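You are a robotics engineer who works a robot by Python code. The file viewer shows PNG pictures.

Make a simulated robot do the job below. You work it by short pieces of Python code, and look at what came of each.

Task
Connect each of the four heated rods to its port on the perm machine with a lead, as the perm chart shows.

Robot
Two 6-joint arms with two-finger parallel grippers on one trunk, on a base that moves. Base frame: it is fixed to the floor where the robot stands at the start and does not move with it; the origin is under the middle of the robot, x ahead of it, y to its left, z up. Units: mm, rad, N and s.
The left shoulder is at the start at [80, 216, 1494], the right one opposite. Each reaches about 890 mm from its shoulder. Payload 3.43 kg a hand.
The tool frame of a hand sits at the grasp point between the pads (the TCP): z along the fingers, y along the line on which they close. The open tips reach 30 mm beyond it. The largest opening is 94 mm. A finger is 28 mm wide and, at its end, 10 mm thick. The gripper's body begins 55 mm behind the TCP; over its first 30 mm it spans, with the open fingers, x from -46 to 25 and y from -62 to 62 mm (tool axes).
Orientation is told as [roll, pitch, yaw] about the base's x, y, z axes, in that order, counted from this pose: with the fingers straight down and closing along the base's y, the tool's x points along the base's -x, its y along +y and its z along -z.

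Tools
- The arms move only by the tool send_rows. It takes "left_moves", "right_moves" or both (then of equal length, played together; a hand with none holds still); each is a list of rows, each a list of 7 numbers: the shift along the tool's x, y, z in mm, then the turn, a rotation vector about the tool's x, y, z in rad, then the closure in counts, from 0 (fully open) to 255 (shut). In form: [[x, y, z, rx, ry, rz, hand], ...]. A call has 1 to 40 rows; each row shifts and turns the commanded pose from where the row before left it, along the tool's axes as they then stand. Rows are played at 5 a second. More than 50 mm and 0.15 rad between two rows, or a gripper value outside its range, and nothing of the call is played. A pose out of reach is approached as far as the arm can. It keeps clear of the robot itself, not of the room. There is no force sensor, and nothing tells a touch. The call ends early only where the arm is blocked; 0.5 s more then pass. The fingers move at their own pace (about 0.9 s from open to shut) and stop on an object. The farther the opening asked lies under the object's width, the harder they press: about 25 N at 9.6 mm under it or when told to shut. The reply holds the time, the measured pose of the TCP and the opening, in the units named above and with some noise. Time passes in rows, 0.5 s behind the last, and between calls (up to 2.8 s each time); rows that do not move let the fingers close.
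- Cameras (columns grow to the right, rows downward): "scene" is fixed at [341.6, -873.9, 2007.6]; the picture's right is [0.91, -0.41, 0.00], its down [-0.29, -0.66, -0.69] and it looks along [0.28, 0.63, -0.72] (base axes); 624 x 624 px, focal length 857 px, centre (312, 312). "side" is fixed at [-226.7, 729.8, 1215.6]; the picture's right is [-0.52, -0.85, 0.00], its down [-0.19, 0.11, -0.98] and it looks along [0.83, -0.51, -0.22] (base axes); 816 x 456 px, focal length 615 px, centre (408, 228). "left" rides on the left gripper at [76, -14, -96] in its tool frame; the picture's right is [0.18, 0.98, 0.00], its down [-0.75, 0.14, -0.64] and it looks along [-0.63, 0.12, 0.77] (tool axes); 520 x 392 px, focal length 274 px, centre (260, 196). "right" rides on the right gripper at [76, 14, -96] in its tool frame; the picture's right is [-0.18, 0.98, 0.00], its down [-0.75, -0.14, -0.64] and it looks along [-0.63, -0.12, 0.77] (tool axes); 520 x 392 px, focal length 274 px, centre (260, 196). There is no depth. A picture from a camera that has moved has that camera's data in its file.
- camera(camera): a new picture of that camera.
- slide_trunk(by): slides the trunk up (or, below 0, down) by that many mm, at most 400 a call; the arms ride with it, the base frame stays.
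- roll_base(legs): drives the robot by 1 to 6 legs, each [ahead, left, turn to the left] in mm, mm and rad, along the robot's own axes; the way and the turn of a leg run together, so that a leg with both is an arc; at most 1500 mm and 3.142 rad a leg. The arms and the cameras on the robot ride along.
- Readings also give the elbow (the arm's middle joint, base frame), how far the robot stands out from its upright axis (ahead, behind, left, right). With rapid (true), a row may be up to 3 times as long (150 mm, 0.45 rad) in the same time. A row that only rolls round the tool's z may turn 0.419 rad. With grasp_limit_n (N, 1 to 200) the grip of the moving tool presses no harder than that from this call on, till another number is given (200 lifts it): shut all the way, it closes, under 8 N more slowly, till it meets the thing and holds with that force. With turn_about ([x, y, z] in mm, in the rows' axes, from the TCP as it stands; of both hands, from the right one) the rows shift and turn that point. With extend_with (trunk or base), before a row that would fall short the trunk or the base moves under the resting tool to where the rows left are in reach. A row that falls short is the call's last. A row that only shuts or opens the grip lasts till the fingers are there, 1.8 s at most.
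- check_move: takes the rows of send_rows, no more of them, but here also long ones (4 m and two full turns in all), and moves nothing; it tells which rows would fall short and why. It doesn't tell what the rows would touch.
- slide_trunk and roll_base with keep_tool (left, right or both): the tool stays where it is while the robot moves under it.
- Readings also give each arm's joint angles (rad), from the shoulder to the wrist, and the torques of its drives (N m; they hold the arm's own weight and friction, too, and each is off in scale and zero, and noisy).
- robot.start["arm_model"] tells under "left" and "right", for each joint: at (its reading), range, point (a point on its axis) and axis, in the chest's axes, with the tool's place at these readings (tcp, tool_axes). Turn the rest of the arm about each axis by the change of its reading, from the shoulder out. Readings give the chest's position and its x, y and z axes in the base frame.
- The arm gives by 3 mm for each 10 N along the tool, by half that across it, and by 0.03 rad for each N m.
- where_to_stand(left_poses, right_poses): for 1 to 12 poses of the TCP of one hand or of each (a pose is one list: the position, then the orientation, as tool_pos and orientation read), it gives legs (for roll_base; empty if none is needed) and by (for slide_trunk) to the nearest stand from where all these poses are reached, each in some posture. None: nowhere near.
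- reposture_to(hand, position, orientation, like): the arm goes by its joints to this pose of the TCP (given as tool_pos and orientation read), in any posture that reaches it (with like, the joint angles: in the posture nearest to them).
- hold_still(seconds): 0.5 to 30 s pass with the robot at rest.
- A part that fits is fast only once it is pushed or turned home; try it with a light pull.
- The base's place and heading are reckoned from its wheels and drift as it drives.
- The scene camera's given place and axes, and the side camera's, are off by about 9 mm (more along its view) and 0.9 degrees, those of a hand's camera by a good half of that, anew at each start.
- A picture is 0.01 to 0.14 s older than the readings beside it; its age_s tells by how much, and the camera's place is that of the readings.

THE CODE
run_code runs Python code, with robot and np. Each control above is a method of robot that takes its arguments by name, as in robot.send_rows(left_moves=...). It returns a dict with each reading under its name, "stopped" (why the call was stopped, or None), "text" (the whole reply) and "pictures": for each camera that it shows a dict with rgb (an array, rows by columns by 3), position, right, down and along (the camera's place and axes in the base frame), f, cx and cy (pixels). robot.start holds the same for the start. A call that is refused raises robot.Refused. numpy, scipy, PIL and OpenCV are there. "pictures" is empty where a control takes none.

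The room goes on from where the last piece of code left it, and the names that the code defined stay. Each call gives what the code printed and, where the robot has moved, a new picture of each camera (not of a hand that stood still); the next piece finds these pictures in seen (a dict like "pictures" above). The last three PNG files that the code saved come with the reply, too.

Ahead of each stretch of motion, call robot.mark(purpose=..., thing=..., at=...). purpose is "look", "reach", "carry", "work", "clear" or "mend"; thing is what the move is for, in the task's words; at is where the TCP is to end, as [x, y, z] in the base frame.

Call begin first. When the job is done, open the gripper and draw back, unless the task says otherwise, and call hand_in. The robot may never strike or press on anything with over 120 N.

Request:
begin()

```text
The code runs in /workdir/runs/start0.
time: 0.0
left_tool_pos: [472.9, 694.3, 1099.1]
left_orientation: [0.0, 0.001, 0.0]
left_grip_width: 94.0
left_joint angles: [0.883, 0.869, 0.0, 0.869, 0.0, -1.738, -0.883]
left_joint torques: [0.03, 23.33, 1.97, 8.22, -0.09, -0.14, 0.01]
left_elbow: [272.5, 448.4, 1290.3]
right_tool_pos: [498.9, -512.5, 1088.0]
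right_orientation: [-0.001, 0.0, 0.0]
right_grip_width: 94.1
right_joint angles: [0.618, 0.511, 0.0, 1.487, 0.0, -1.998, -0.618]
right_joint torques: [0.44, 12.56, 0.71, 8.65, 0.19, -0.09, 0.0]
right_elbow: [252.2, -337.2, 1196.9]
trunk travel left (down, up): [-825.0, 15.0]
robot x, y, heading: [-0.4, -1.9, -0.001]
stands out: [553.0, 332.0, 756.0, 575.0]
chest position: [-0.3, 0.5, 1493.7]
chest axes: [[1.0, 0.0, -0.0002], [0.0, 1.0, 0.0], [0.0002, 0.0, 1.0]]
at 0 s; pictures: scene, right, left, side
```

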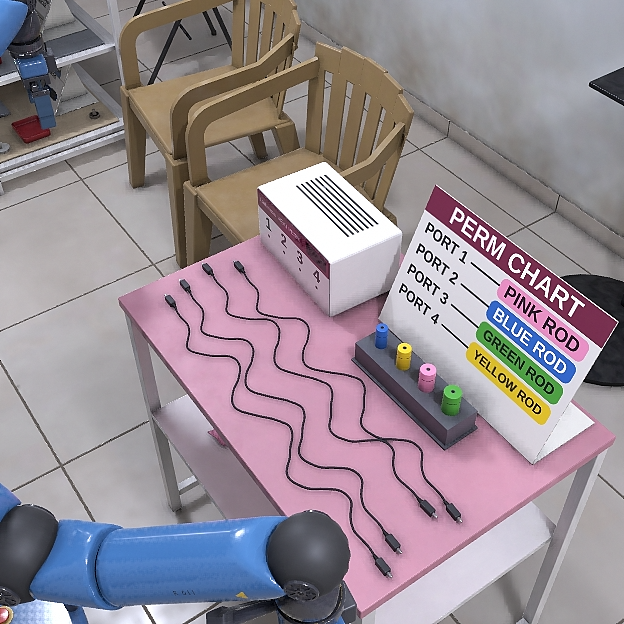

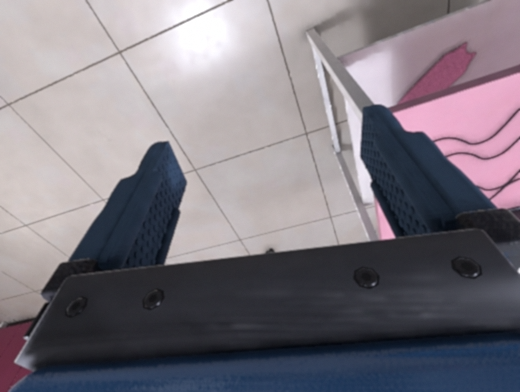

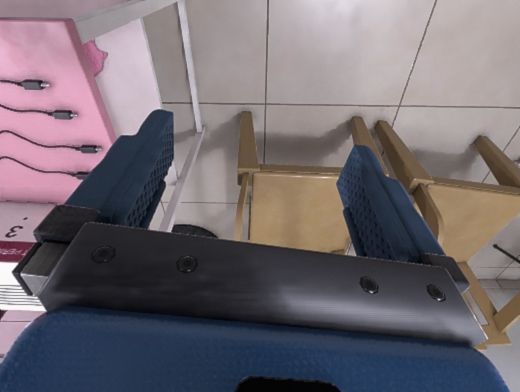

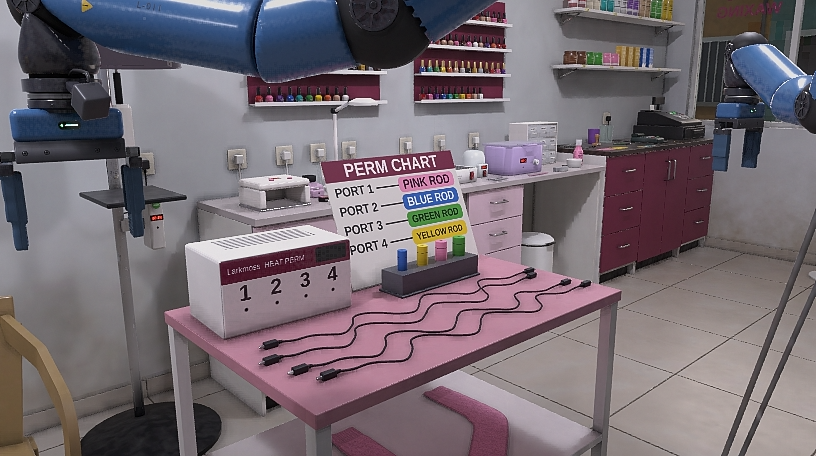

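```python
from PIL import Image
import cv2, json
S=robot.start
print(S.keys())
for k,v in S.items():
    if k not in('pictures',): print(k,v)
for n,p in S['pictures'].items():
    print(n,{k:v for k,v in p.items() if k!='rgb'})
def crop(p,box,s,fn,grid=True):
    im=Image.fromarray(np.asarray(p['rgb']).astype(np.uint8)).crop(box)
    im=im.resize((im.width*s,im.height*s),Image.BICUBIC)
    im.save(fn)
crop(S['pictures']['scene'],(110,150,430,410),4,'a.png')
crop(S['pictures']['scene'],(330,300,560,600),4,'b.png')
crop(S['pictures']['side'],(160,200,630,430),3,'c.png')
```

```text
dict_keys(['stopped', 'text', 'time', 'left_tool_pos', 'left_orientation', 'left_grip_width', 'left_joint angles', 'left_joint torques', 'left_elbow', 'right_tool_pos', 'right_orientation', 'right_grip_width', 'right_joint angles', 'right_joint torques', 'right_elbow', 'trunk travel left (down, up)', 'robot x, y, heading', 'stands out', 'chest position', 'chest axes', 'pictures', 'arm_model'])
stopped None
text time: 0.0
left_tool_pos: [472.9, 694.3, 1099.1]
left_orientation: [0.0, 0.001, 0.0]
left_grip_width: 94.0
left_joint angles: [0.883, 0.869, 0.0, 0.869, 0.0, -1.738, -0.883]
left_joint torques: [0.03, 23.33, 1.97, 8.22, -0.09, -0.14, 0.01]
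left_elbow: [272.5, 448.4, 1290.3]
right_tool_pos: [498.9, -512.5, 1088.0]
right_orientation: [-0.001, 0.0, 0.0]
right_grip_width: 94.1
right_joint angles: [0.618, 0.511, 0.0, 1.487, 0.0, -1.998, -0.618]
right_joint torques: [0.44, 12.56, 0.71, 8.65, 0.19, -0.09, 0.0]
right_elbow: [252.2, -337.2, 1196.9]
trunk travel left (down, up): [-825.0, 15.0]
robot x, y, heading: [-0.4, -1.9, -0.001]
stands out: [553.0, 332.0, 756.0, 575.0]
chest position: [-0.3, 0.5, 1493.7]
chest axes: [[1.0, 0.0, -0.0002], [0.0, 1.0, 0.0], [0.0002, 0.0, 1.0]]
time 0.0
left_tool_pos [472.9, 694.3, 1099.1]
left_orientation [0.0, 0.001, 0.0]
left_grip_width 94.0
left_joint angles [0.883, 0.869, 0.0, 0.869, 0.0, -1.738, -0.883]
left_joint torques [0.03, 23.33, 1.97, 8.22, -0.09, -0.14, 0.01]
left_elbow [272.5, 448.4, 1290.3]
right_tool_pos [498.9, -512.5, 1088.0]
right_orientation [-0.001, 0.0, 0.0]
right_grip_width 94.1
right_joint angles [0.618, 0.511, 0.0, 1.487, 0.0, -1.998, -0.618]
right_joint torques [0.44, 12.56, 0.71, 8.65, 0.19, -0.09, 0.0]
right_elbow [252.2, -337.2, 1196.9]
trunk travel left (down, up) [-825.0, 15.0]
robot x, y, heading [-0.4, -1.9, -0.001]
stands out [553.0, 332.0, 756.0, 575.0]
chest position [-0.3, 0.5, 1493.7]
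chest axes [[1.0, 0.0, -0.0002], [0.0, 1.0, 0.0], [0.0002, 0.0, 1.0]]
arm_model {'left': {'at': [0.88244, 0.869, 0.0, 0.86987, 0.0, -1.7387, -0.88244], 'range': [[-1.8675, 1.8675], [-1.15192, 2.16421], [0.0, 0.0], [0.03491, 2.56563], [-2.86234, 2.86234], [-2.00713, 2.00713], [-3.00197, 3.00197]], 'point': [[79.6, 215.6, 102.1], [79.6, 215.6, 0.2], [132.4, 279.7, -69.9], [270.7, 447.8, -205.4], [338.3, 529.9, -224.9], [473.5, 694.4, -188.7], [473.5, 694.4, -258.7]], 'axis': [[-0.0002, 0.0, 1.0], [0.7723, -0.6353, 0.0002], [0.0, 0.0, 0.0], [0.7723, -0.6353, 0.0002], [-0.6263, -0.7614, -0.1675], [0.7723, -0.6353, 0.0001], [-0.0003, -0.0001, 1.0]], 'slides': [False, False, False, False, False, False, False], 'tcp': [473.6, 694.4, -393.7], 'tool_axes': [[-1.0, 0.0, -0.0003], [0.0, 1.0, 0.0001], [0.0003, 0.0001, -1.0]]}, 'right': {'at': [0.6175, 0.51121, 0.0, 1.48772, -0.00017, -1.99893, -0.6175], 'range': [[-1.8675, 1.8675], [-1.15192, 2.16421], [0.0, 0.0], [0.03491, 2.56563], [-2.86234, 2.86234], [-2.00713, 2.00713], [-3.00197, 3.00197]], 'point': [[79.6, -215.7, 102.1], [79.6, -215.7, 0.2], [123.0, -246.5, -94.6], [250.6, -337.1, -297.7], [338.5, -399.5, -289.2], [498.6, -513.2, -199.5], [498.7, -513.3, -269.5]], 'axis': [[0.0002, 0.0, -1.0], [-0.579, -0.8153, -0.0002], [0.0, 0.0, 0.0], [-0.579, -0.8153, -0.0002], [0.7416, -0.5268, 0.4153], [-0.5791, -0.8153, -0.0001], [0.0003, -0.0001, -1.0]], 'slides': [False, False, False, False, False, False, False], 'tcp': [498.7, -513.3, -404.5], 'tool_axes': [[-1.0, 0.0001, -0.0003], [0.0001, 1.0, -0.0001], [0.0003, -0.0001, -1.0]]}}
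scene {'position': array([ 341.6, -873.9, 2007.6]), 'right': array([ 0.9128, -0.4085,  0.    ]), 'down': array([-0.2944, -0.6579, -0.6932]), 'along': array([ 0.2832,  0.6327, -0.7208]), 'f': 857.2, 'cx': 312.0, 'cy': 312.0, 'age_s': 0.045}
right {'position': array([ 422.1, -498.9, 1185.5]), 'right': array([ 0.1837,  0.983 , -0.0012]), 'down': array([ 0.7538, -0.14  ,  0.642 ]), 'along': array([ 0.6309, -0.1189, -0.7667]), 'f': 273.5, 'cx': 260.0, 'cy': 196.0, 'age_s': 0.037}
left {'position': array([ 397.7,  679.4, 1195.7]), 'right': array([-1.838e-01,  9.830e-01, -8.000e-04]), 'down': array([0.7538, 0.1414, 0.6418]), 'along': array([ 0.631 ,  0.1174, -0.7668]), 'f': 273.5, 'cx': 260.0, 'cy': 196.0, 'age_s': 0.04}
side {'position': array([-226.7,  729.8, 1215.6]), 'right': array([-0.5237, -0.8519,  0.    ]), 'down': array([-0.1868,  0.1148, -0.9757]), 'along': array([ 0.8311, -0.511 , -0.2193]), 'f': 615.2, 'cx': 408.0, 'cy': 228.0, 'age_s': 0.019}
at 0 s; pictures: a.png, b.png, c.png
```

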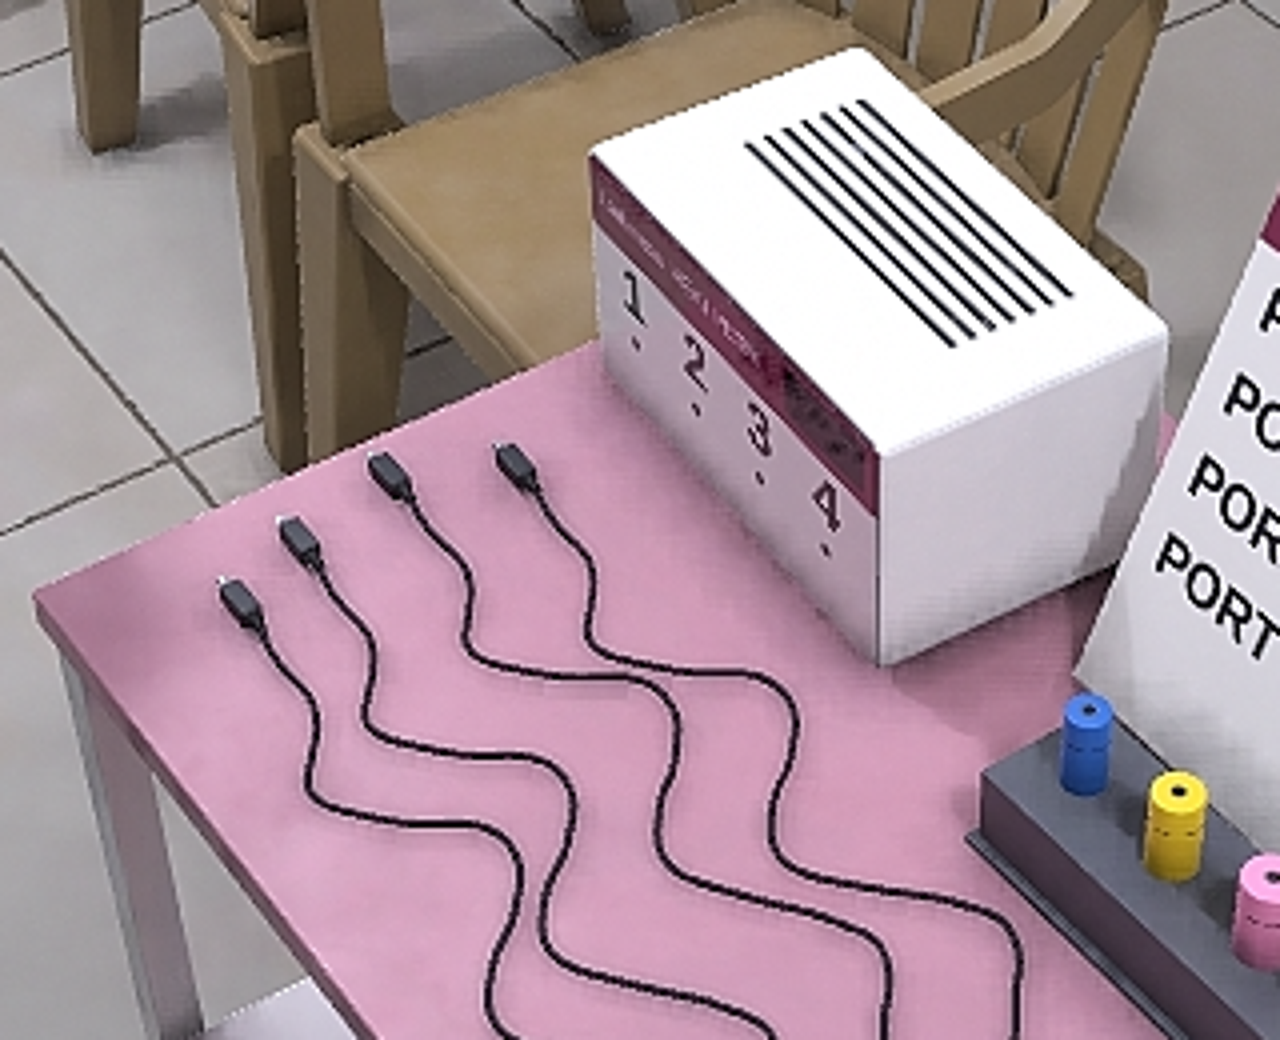

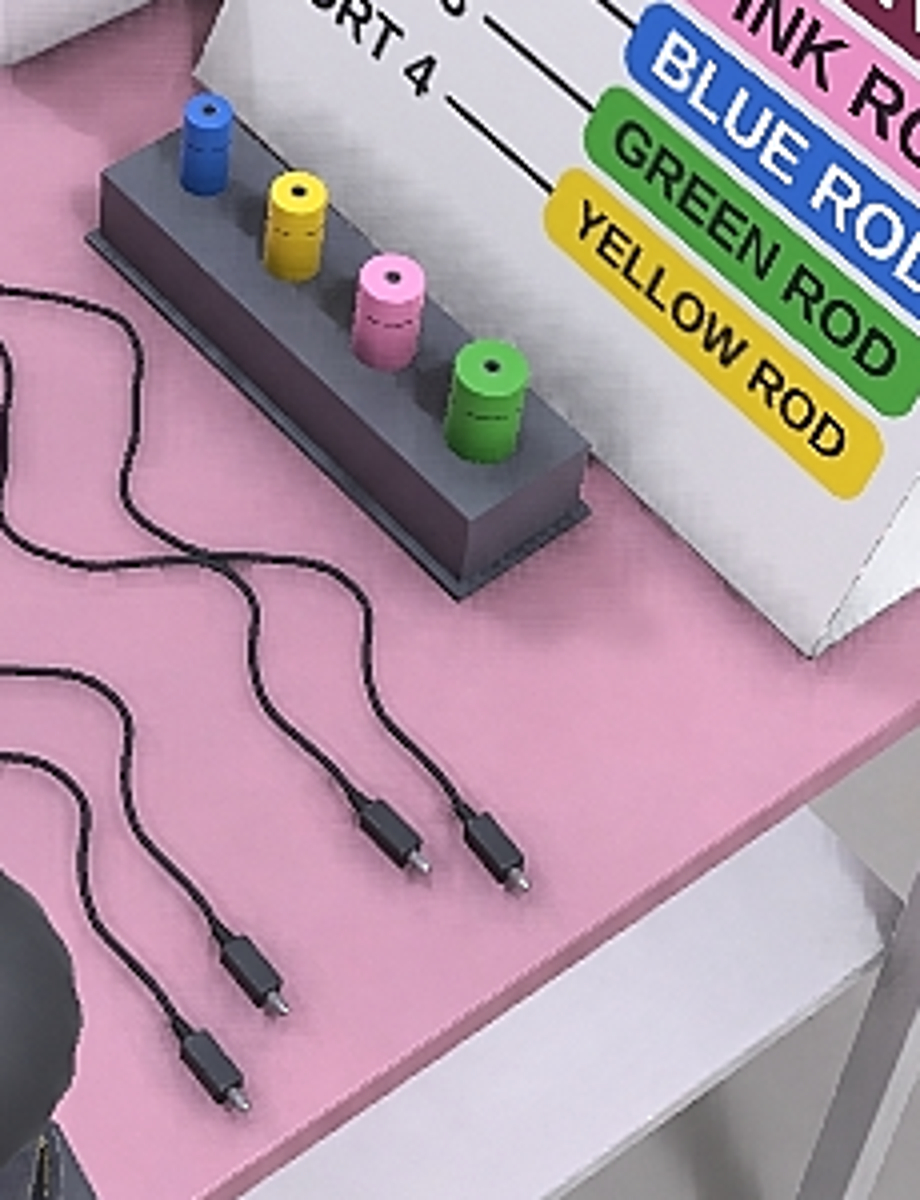

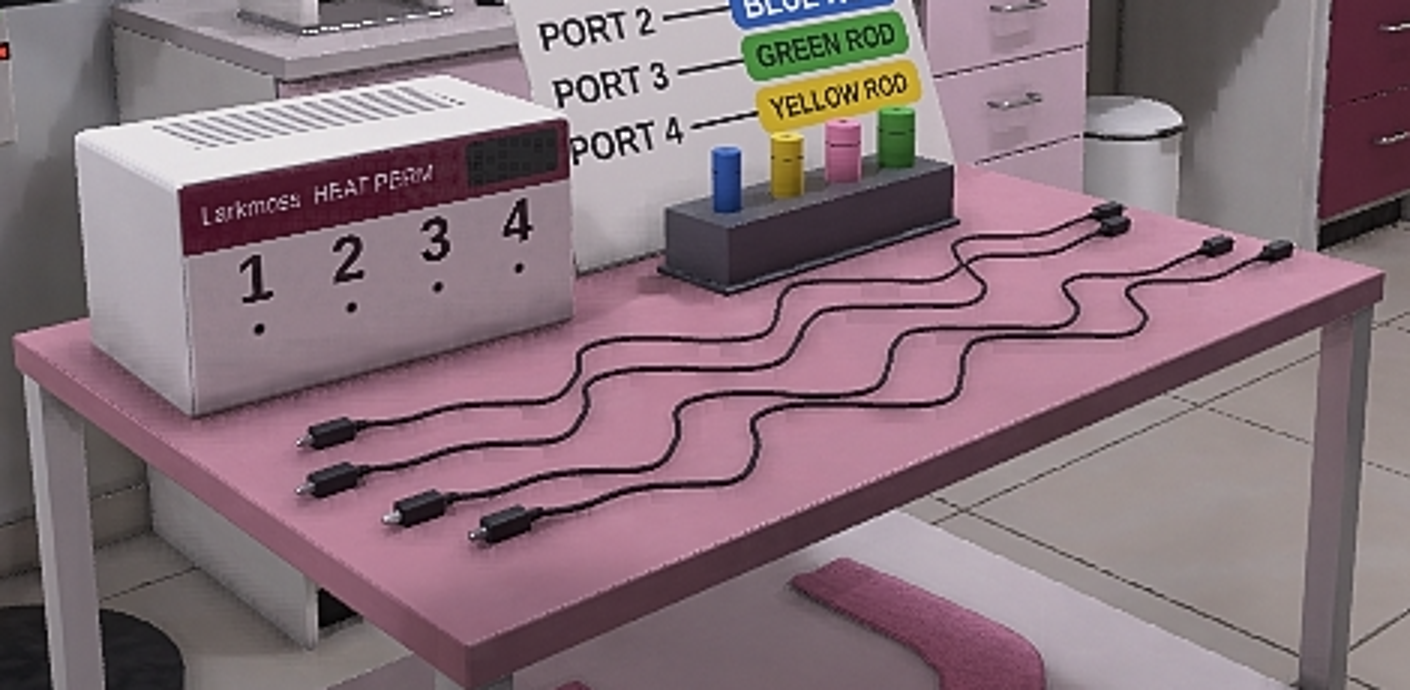

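```python
def avg(cam,n=8):
    acc=None;P=[]
    for i in range(n):
        r=robot.camera(camera=cam); p=r['pictures'][cam]
        a=np.asarray(p['rgb']).astype(float)
        acc=a if acc is None else acc+a
        P.append(p)
    q=dict(p); q['rgb']=acc/n
    for k in('position','right','down','along'):
        q[k]=np.mean([x[k] for x in P],axis=0)
    return q
sc0=avg('scene',6); sd0=avg('side',6); l0=avg('left',4); r0=avg('right',4)
from PIL import ImageDraw
def crop(p,box,s,fn,gam=1.0,step=10,pts=None):
    a=np.clip(np.asarray(p['rgb']).astype(float),0,255)
    a=255*(a/255)**gam
    im=Image.fromarray(a.astype(np.uint8)).crop(box)
    im=im.resize((im.width*s,im.height*s),Image.BICUBIC)
    d=ImageDraw.Draw(im)
    if step:
        for x in range((box[0]+step-1)//step*step,box[2],step):
            X=(x-box[0]+0.5)*s; d.line([X,0,X,8],fill=(255,255,0)); d.text((X+2,8),str(x),fill=(255,255,0))
        for y in range((box[1]+step-1)//step*step,box[3],step):
            Y=(y-box[1]+0.5)*s; d.line([0,Y,8,Y],fill=(255,255,0)); d.text((10,Y-5),str(y),fill=(255,255,0))
    if pts is not None:
        for (u,v) in pts:
            X=(u-box[0]+0.5)*s;Y=(v-box[1]+0.5)*s
            d.line([X-5,Y,X+5,Y],fill=(0,255,0)); d.line([X,Y-5,X,Y+5],fill=(0,255,0))
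    im.save(fn)
crop(sc0,(340,400,480,540),8,'a.png',0.7)
crop(sd0,(440,250,610,330),8,'b.png',0.7)
crop(l0,(0,60,140,260),6,'c.png',0.7)
print(robot.camera(camera='left')['text'])
```

```text
taken
at 0 s; pictures: a.png, b.png, c.png
```

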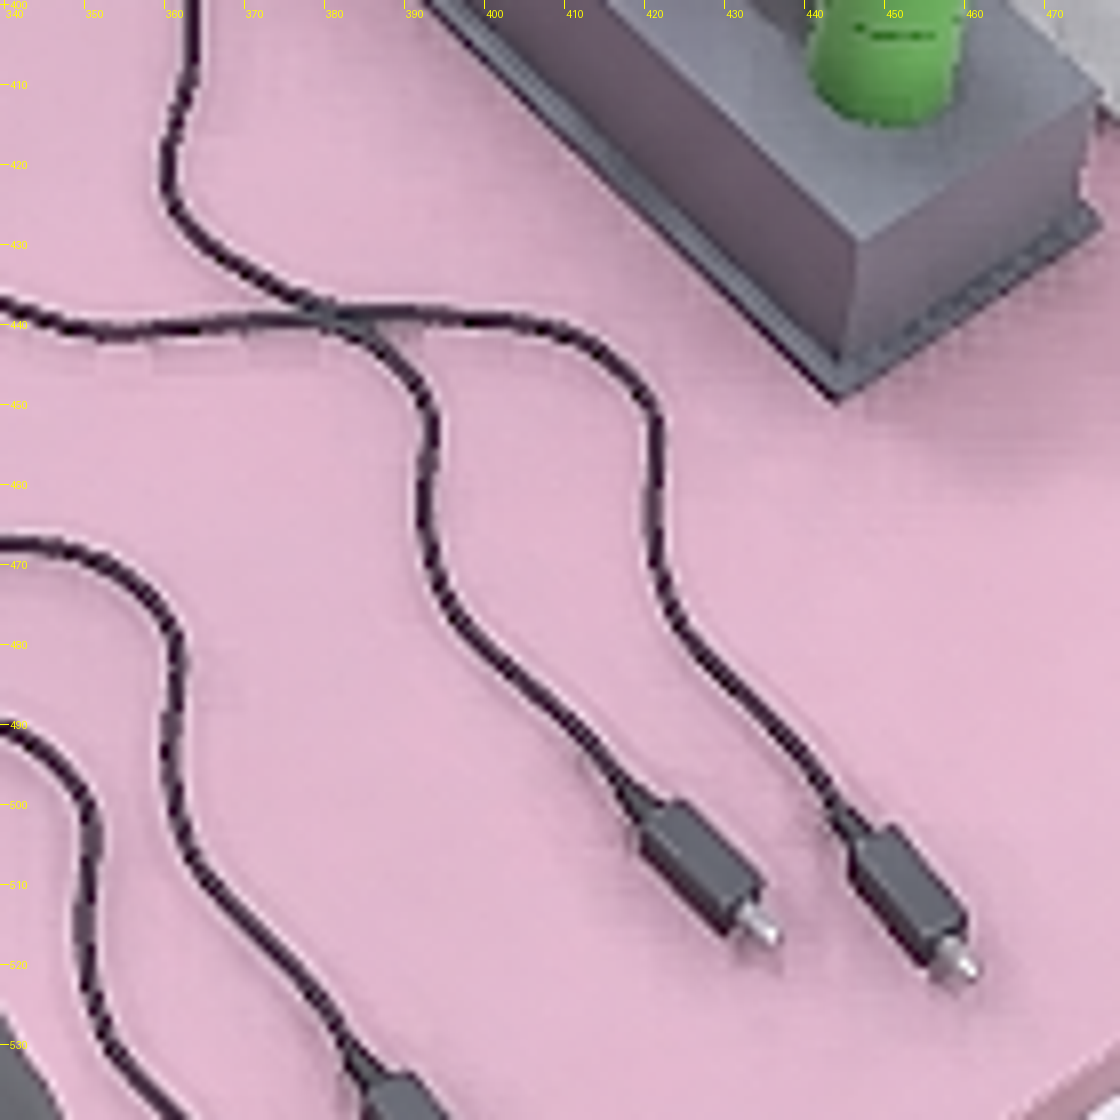

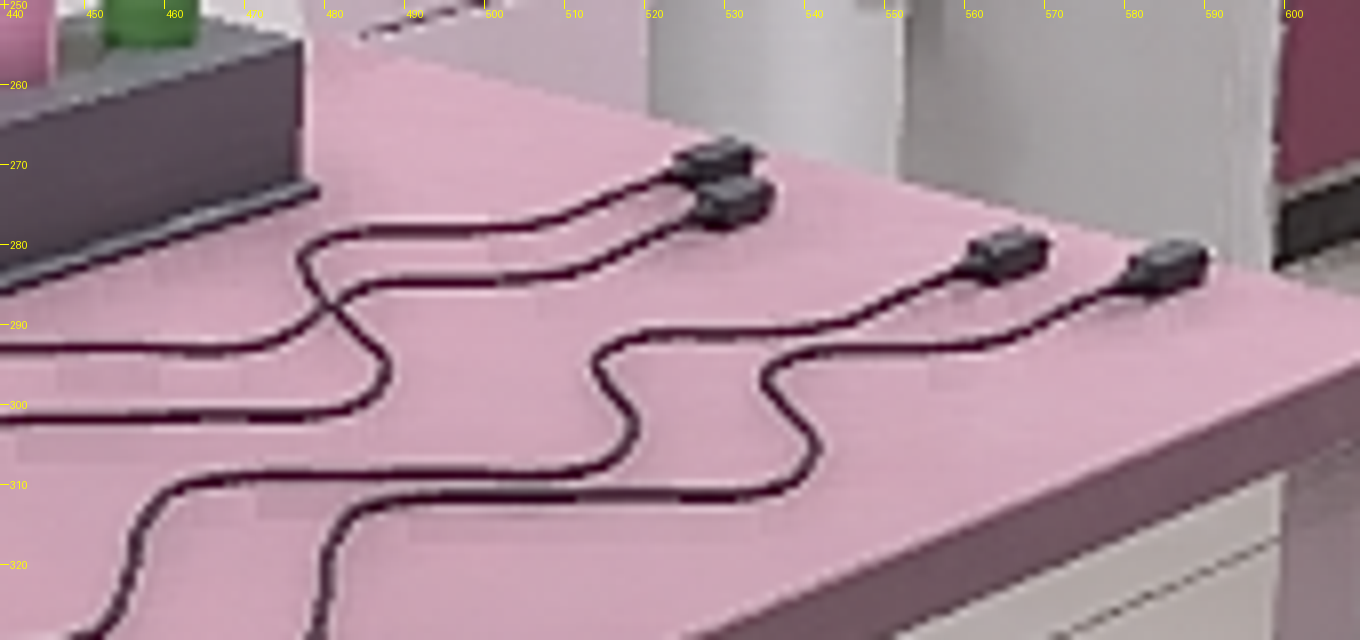

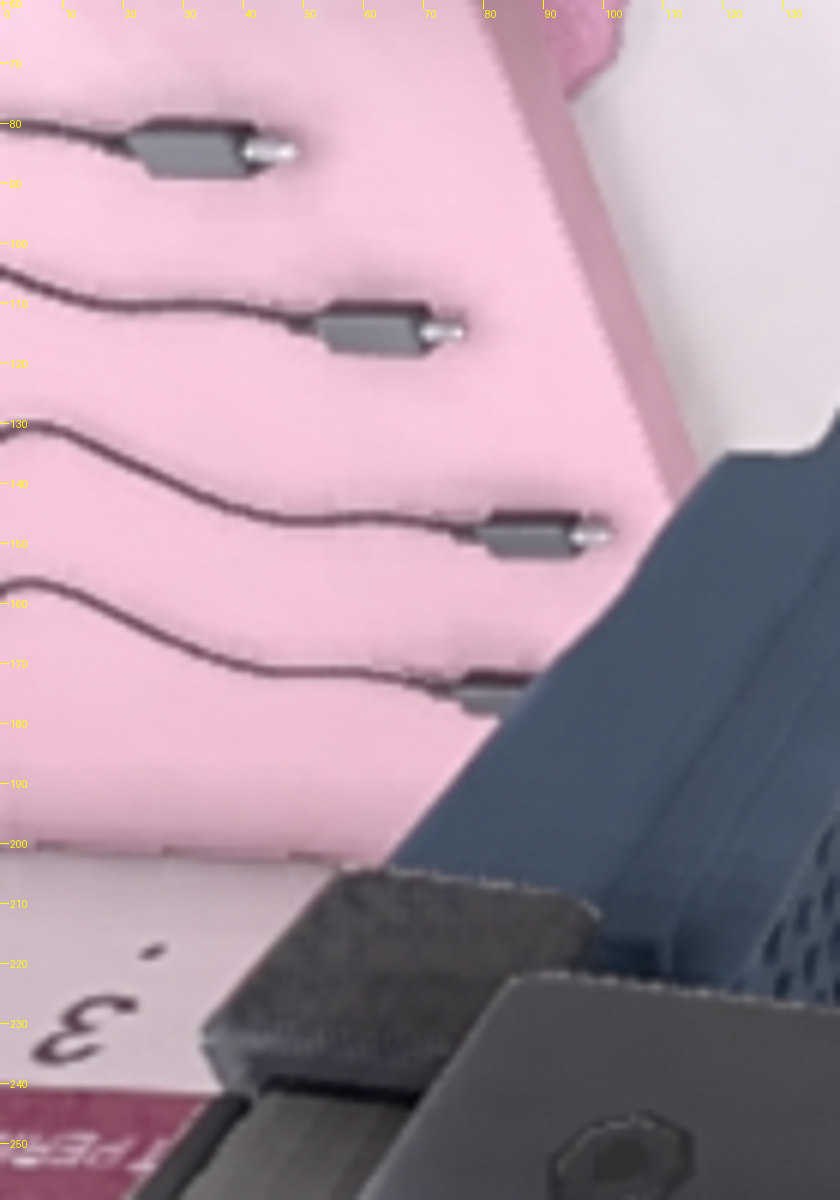

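```python
crop(sc0,(150,175,350,325),7,'a.png',0.8)
crop(sd0,(160,220,360,390),7,'b.png',0.8)
crop(sd0,(370,225,490,305),10,'c.png',0.8)
```

```text
at 0 s; pictures: a.png, b.png, c.png
```

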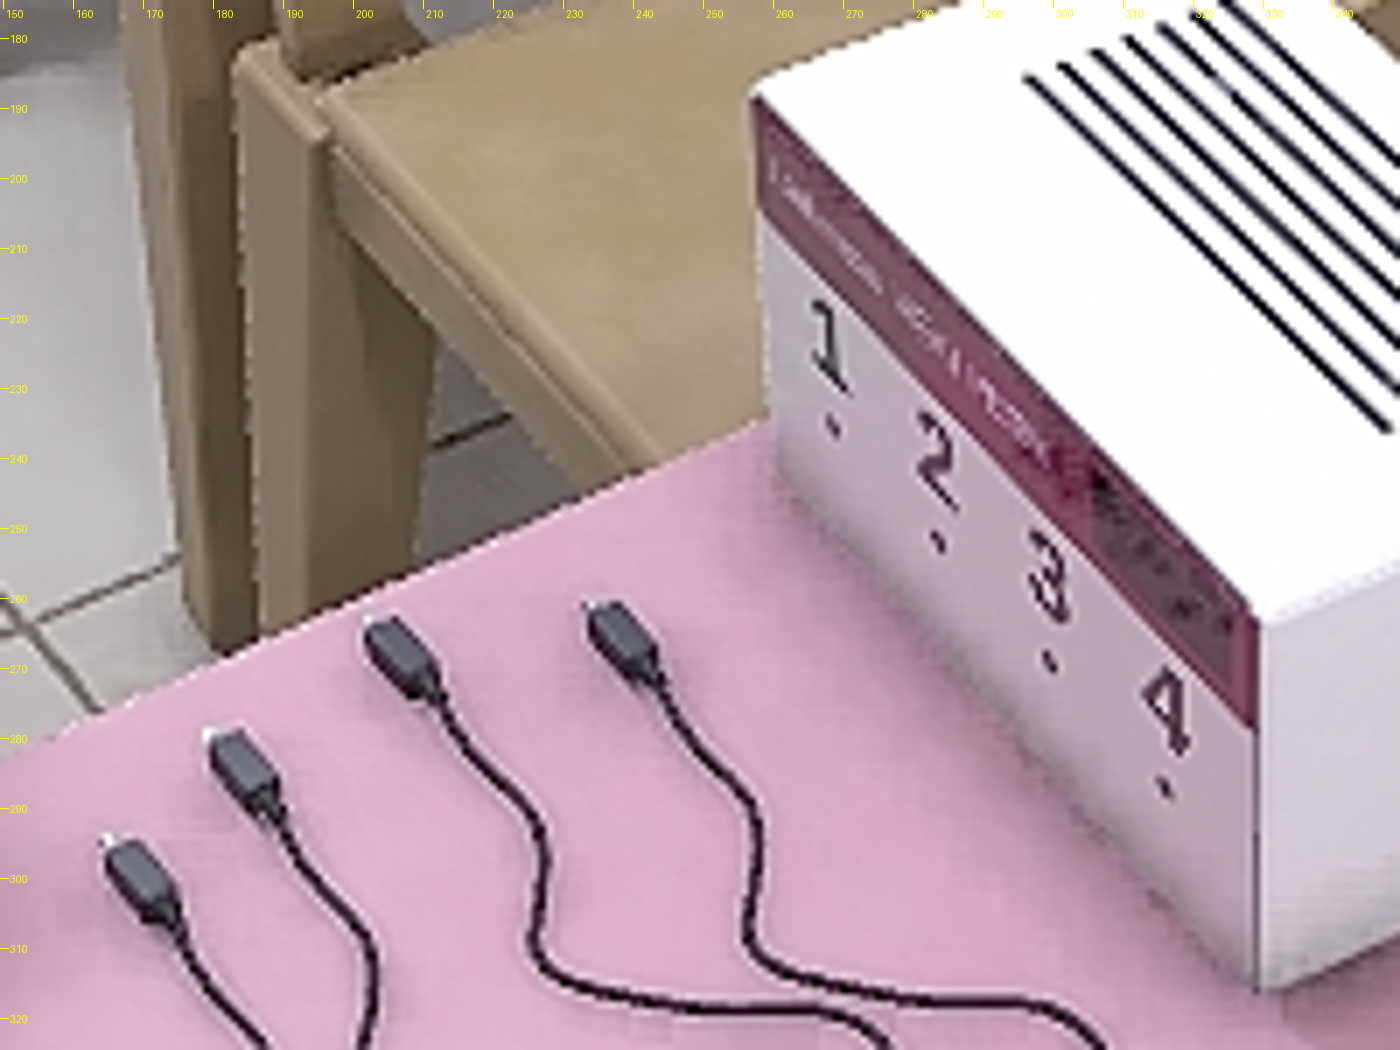

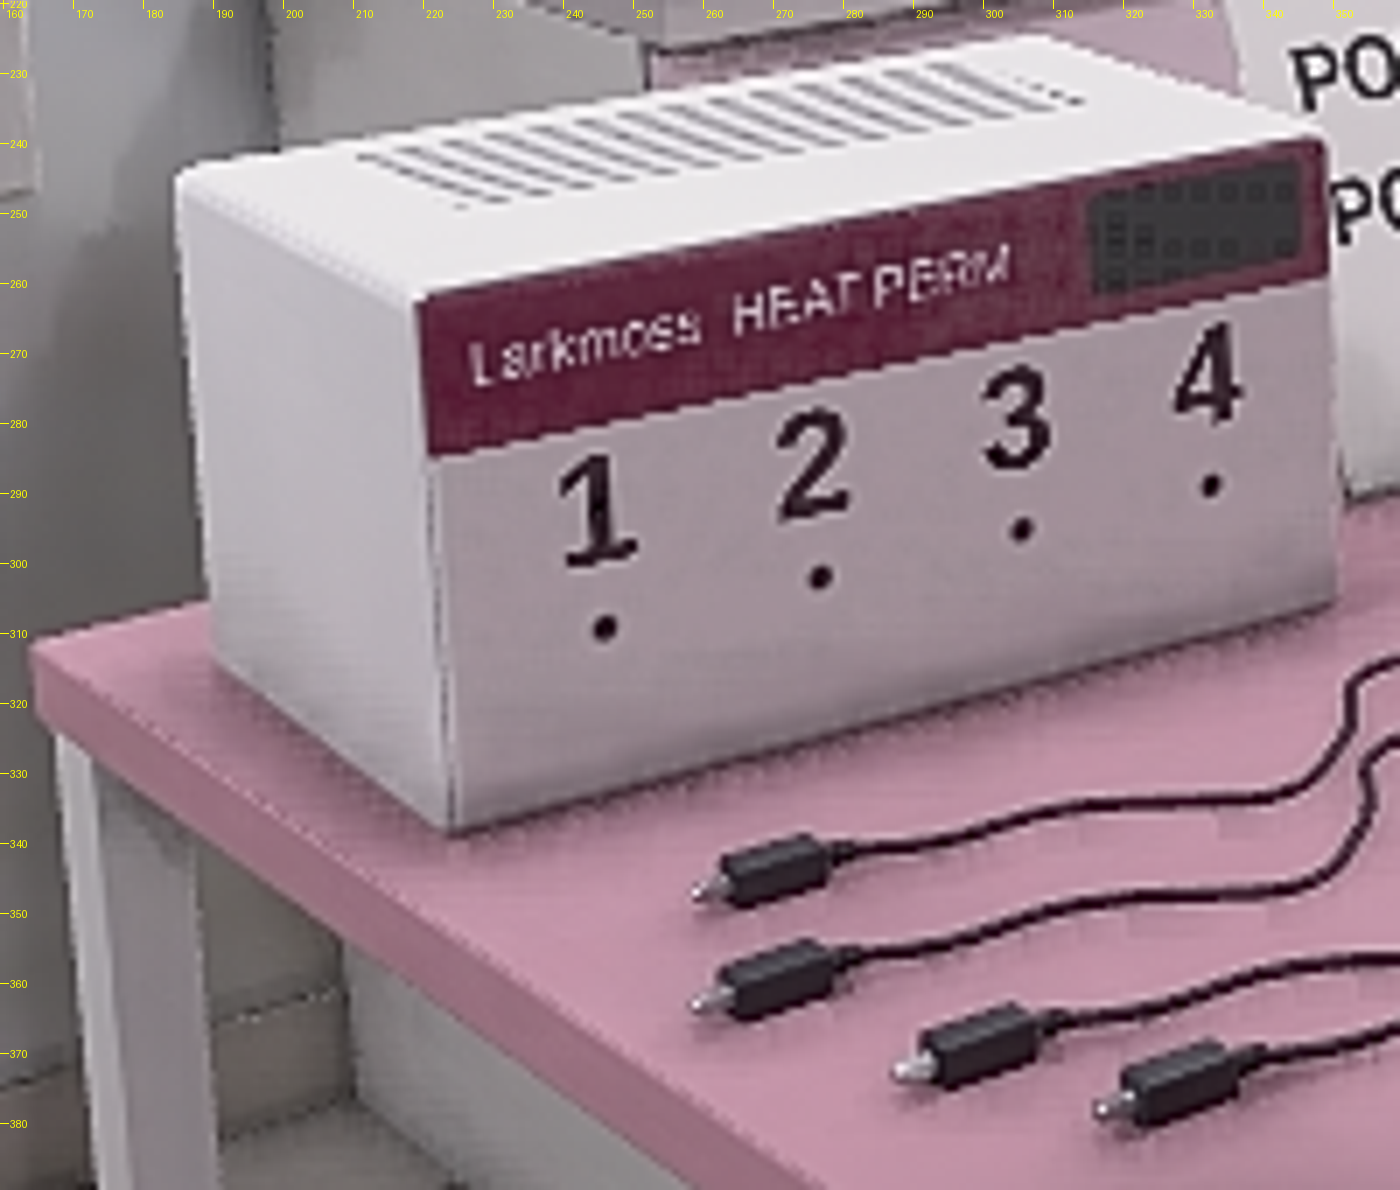

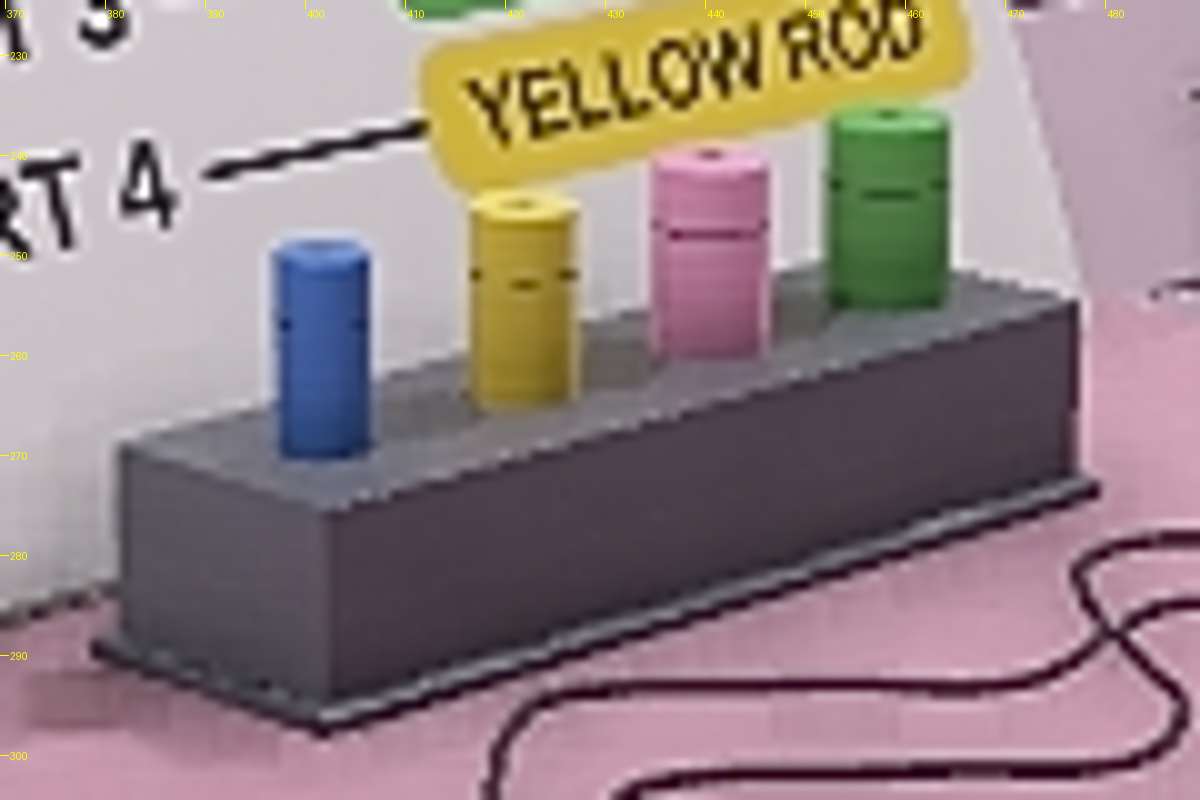

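```python
crop(sc0,(345,315,485,455),8,'a.png',0.8)
crop(sc0,(340,490,480,624),8,'b.png',0.8)
crop(r0,(360,0,520,220),5,'c.png',0.8)
```

```text
at 0 s; pictures: a.png, b.png, c.png
```

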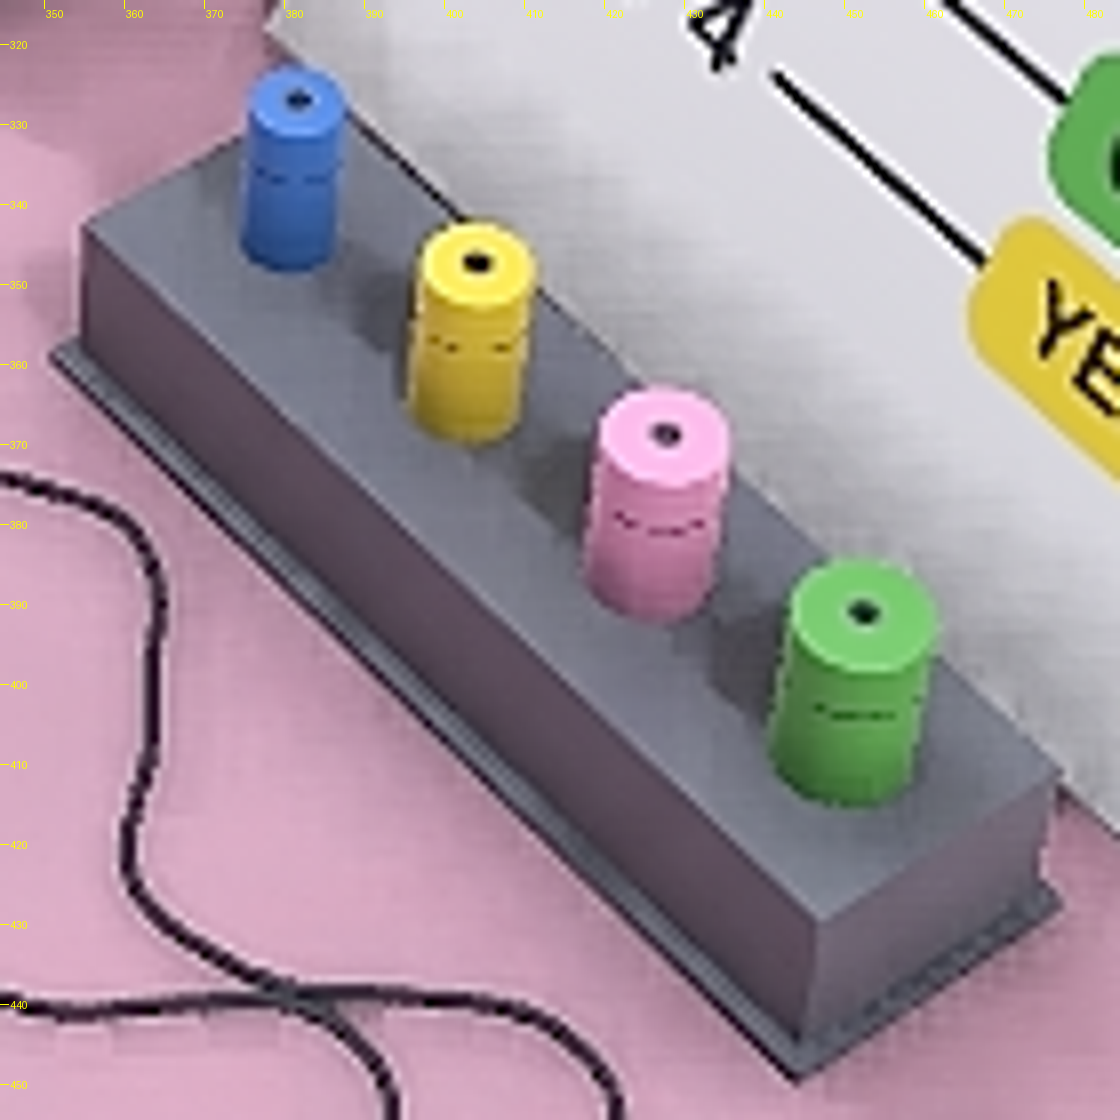

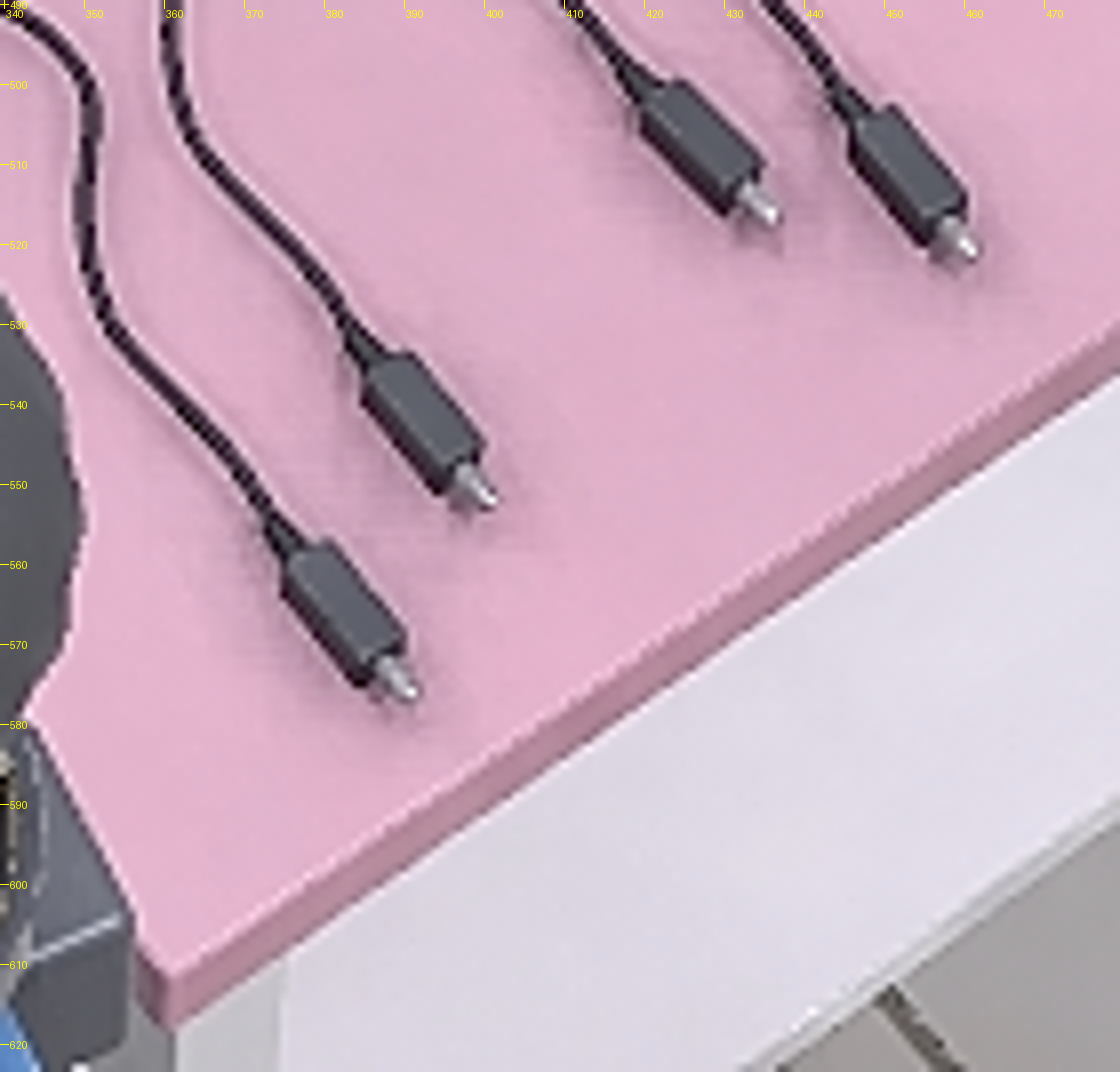

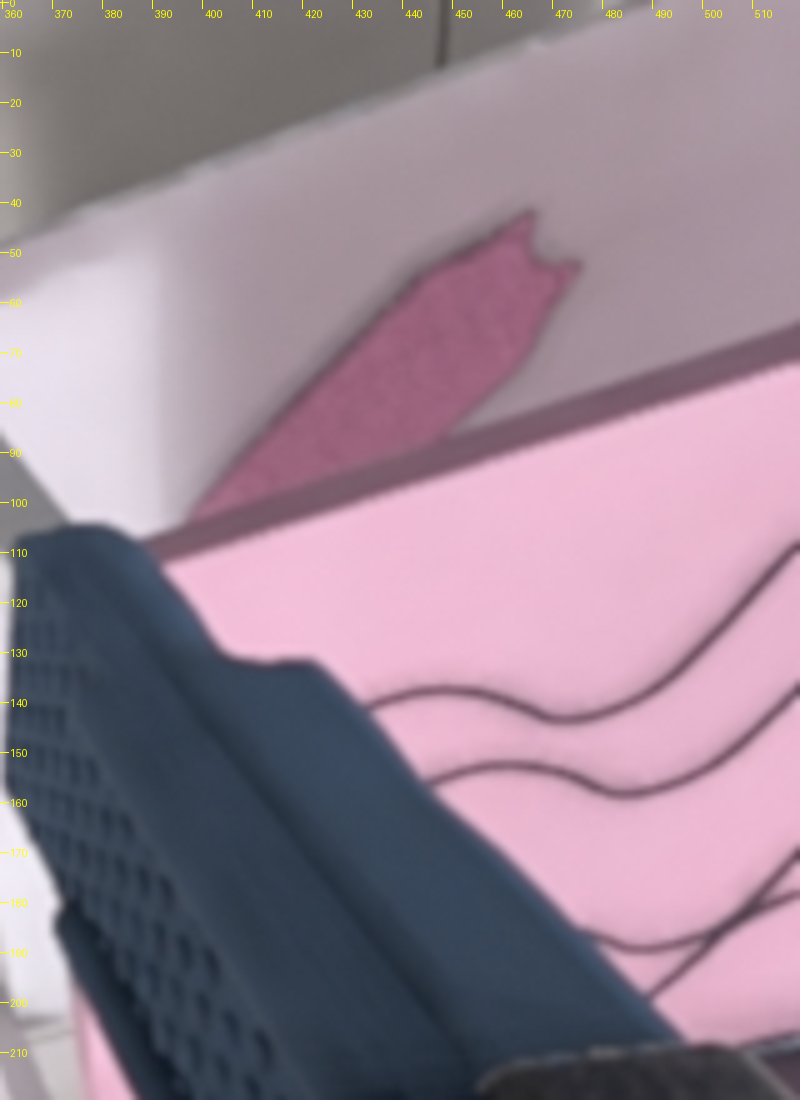

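```python
np.set_printoptions(precision=1,suppress=True,linewidth=160)
def ray(p,uv):
    d=p['along']+p['right']*(uv[0]-p['cx'])/p['f']+p['down']*(uv[1]-p['cy'])/p['f']
    return np.array(p['position'],float),d/np.linalg.norm(d)
def proj(p,X):
    d=np.asarray(X,float)-p['position']
    z=d@p['along']
    return np.stack([p['cx']+p['f']*(d@p['right'])/z,p['cy']+p['f']*(d@p['down'])/z],-1)
def tri(obs):
    A=np.zeros((3,3));b=np.zeros(3)
    for p,uv in obs:
        o,d=ray(p,uv);M=np.eye(3)-np.outer(d,d);A+=M;b+=M@o
    X=np.linalg.solve(A,b)
    return X,[np.linalg.norm(np.cross(X-ray(p,uv)[0],ray(p,uv)[1])) for p,uv in obs]
def onz(p,uv,z):
    o,d=ray(p,uv);return o+d*(z-o[2])/d[2]
def c(box,s,X,Y): return (box[0]+X/s,box[1]+Y/s)
A=lambda X,Y:c((150,175),7,X,Y); B=lambda X,Y:c((160,220),7,X,Y)
C=lambda X,Y:c((345,315),8,X,Y); D=lambda X,Y:c((370,225),10,X,Y)
E=lambda X,Y:c((340,490),8,X,Y); F=lambda X,Y:c((440,250),8,X,Y)
pts={'p1':(A(834,426),B(605,628)),'p2':(A(938,542),B(820,577)),'p3':(A(1049,661),B(1021,529)),'p4':(A(1165,786),B(1211,485)),
'm_tl':(A(753,95),B(415,300)),'m_tr':(A(1257,618),B(1324,138)),'m_br':(A(1258,992),B(1337,601)),
'blue':(C(298,100),D(321,252)),'yellow':(C(477,262),D(523,205)),'pink':(C(666,434),D(711,155)),'green':(C(863,612),D(888,116)),
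'h_fl':(C(48,356),D(322,735)),'h_fr':(C(797,1082),D(1102,490)),'h_tfl':(C(83,226),D(330,513)),'h_tfr':(C(820,920),D(1080,298)),
'LA':(A(138,876),B(1180,1083)),'LB':(A(243,765),B(980,1046)),'LC':(A(400,655),B(778,980)),'LD':(A(622,638),B(775,872)),
'RA':(E(342,612),F(1167,268)),'RB':(E(422,422),F(1008,254)),'RD':(E(702,147),F(733,200)),'RC':(E(908,177),F(713,160)),
't_fl':((118.5,298.5),(316,415)),'t_fr':(E(172,978),(621,290.5)),'cross':(C(296,996),D(1113,634))}
W={}
for k,(a,b) in pts.items():
    X,e=tri([(sc0,a),(sd0,b)]);W[k]=X;print(k,X,np.round(e,1))
```

```text
p1 [823.7 421.1 819.1] [9.2 9.2]
p2 [832.2 359.9 819.2] [9.1 9.1]
p3 [841.5 298.7 819.3] [8.8 8.8]
p4 [850.6 237.2 819.3] [8.3 8.3]
m_tl [818.8 465.1 915. ] [9.2 9.2]
m_tr [858.3 196.  915.3] [7.4 7.4]
m_br [860.3 192.9 772.9] [8.4 8.4]
blue [896.9  48.4 865.1] [6.9 6.9]
yellow [910.  -12.7 865.3] [6.2 6.2]
pink [923.5 -74.1 866.2] [6.4 6.4]
green [ 937.1 -134.8  865.8] [5.7 5.7]
h_fl [850.6  75.1 770.8] [8. 8.]
h_fr [ 907.  -180.6  771.8] [6.6 6.6]
h_tfl [855.4  70.6 819.1] [7.5 7.5]
h_tfr [ 909.8 -174.1  820.8] [6.2 6.2]
LA [584.  366.8 776.6] [10.8 10.8]
LB [625.6 397.9 776.6] [10.1 10.1]
LC [683.5 424.9 776.1] [10.3 10.3]
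LD [746.7 404.2 775.8] [9.6 9.6]
RA [ 708.  -332.9  776.7] [7. 7.]
RB [ 741.1 -303.1  776.8] [7. 7.]
RD [ 822.3 -271.2  776.7] [7.1 7.1]
RC [ 857.  -294.7  776.9] [6.9 6.9]
t_fl [493.  425.5 767.6] [13. 13.]
t_fr [ 647.6 -382.2  768.4] [7.5 7.5]
cross [ 818.9 -115.1  770.8] [6.9 6.9]
at 0 s; pictures: none, as the robot has not moved
```

```python
import time
crop(sd0,(0,0,180,270),5,'a.png',0.6)
crop(sc0,(0,440,380,624),4,'b.png',0.7,step=20)
crop(sd0,(690,20,816,190),7,'c.png',0.6)
ch={'c_tl':((436.5,185.5),(321,162.5)),'c_tr':((619,322),(451,150.5))}
for k,(a,b) in ch.items():
    X,e=tri([(sc0,a),(sd0,b)]);W[k]=X;print(k,X,np.round(e,1))
print(onz(sc0,(378,319),768),onz(sc0,(533,464),768),onz(sc0,(797/8+345,1082/8+315),768))
for uv in [(0,600),(20,612),(60,624),(100,624),(150,624)]:
    print(uv,[onz(sc0,uv,z) for z in (0,300,500)])
```

```text
c_tl [1055.5  168.6 1051.8] [4.6 4.6]
c_tr [1136.7 -246.3 1054. ] [1.3 1.3]
[940.7 142.9 768. ] [1026.7 -270.5  768. ] [ 902.8 -184.   768. ]
(0, 600) [array([ 30.2, 305.7,   0. ]), array([ 76.7, 129.4, 300. ]), array([107.7,  11.9, 500. ])]
(20, 612) [array([ 69.1, 254.7,   0. ]), array([109.8,  86.1, 300. ]), array([137. , -26.4, 500. ])]
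(60, 624) [array([151.2, 185.1,   0. ]), array([179.6,  26.9, 300. ]), array([198.6, -78.6, 500. ])]
(100, 624) [array([239.1, 145.8,   0. ]), array([254.4,  -6.6, 300. ]), array([ 264.6, -108.1,  500. ])]
(150, 624) [array([348.9,  96.7,   0. ]), array([347.8, -48.4, 300. ]), array([ 347.1, -145.1,  500. ])]
at 0 s; pictures: a.png, b.png, c.png
```

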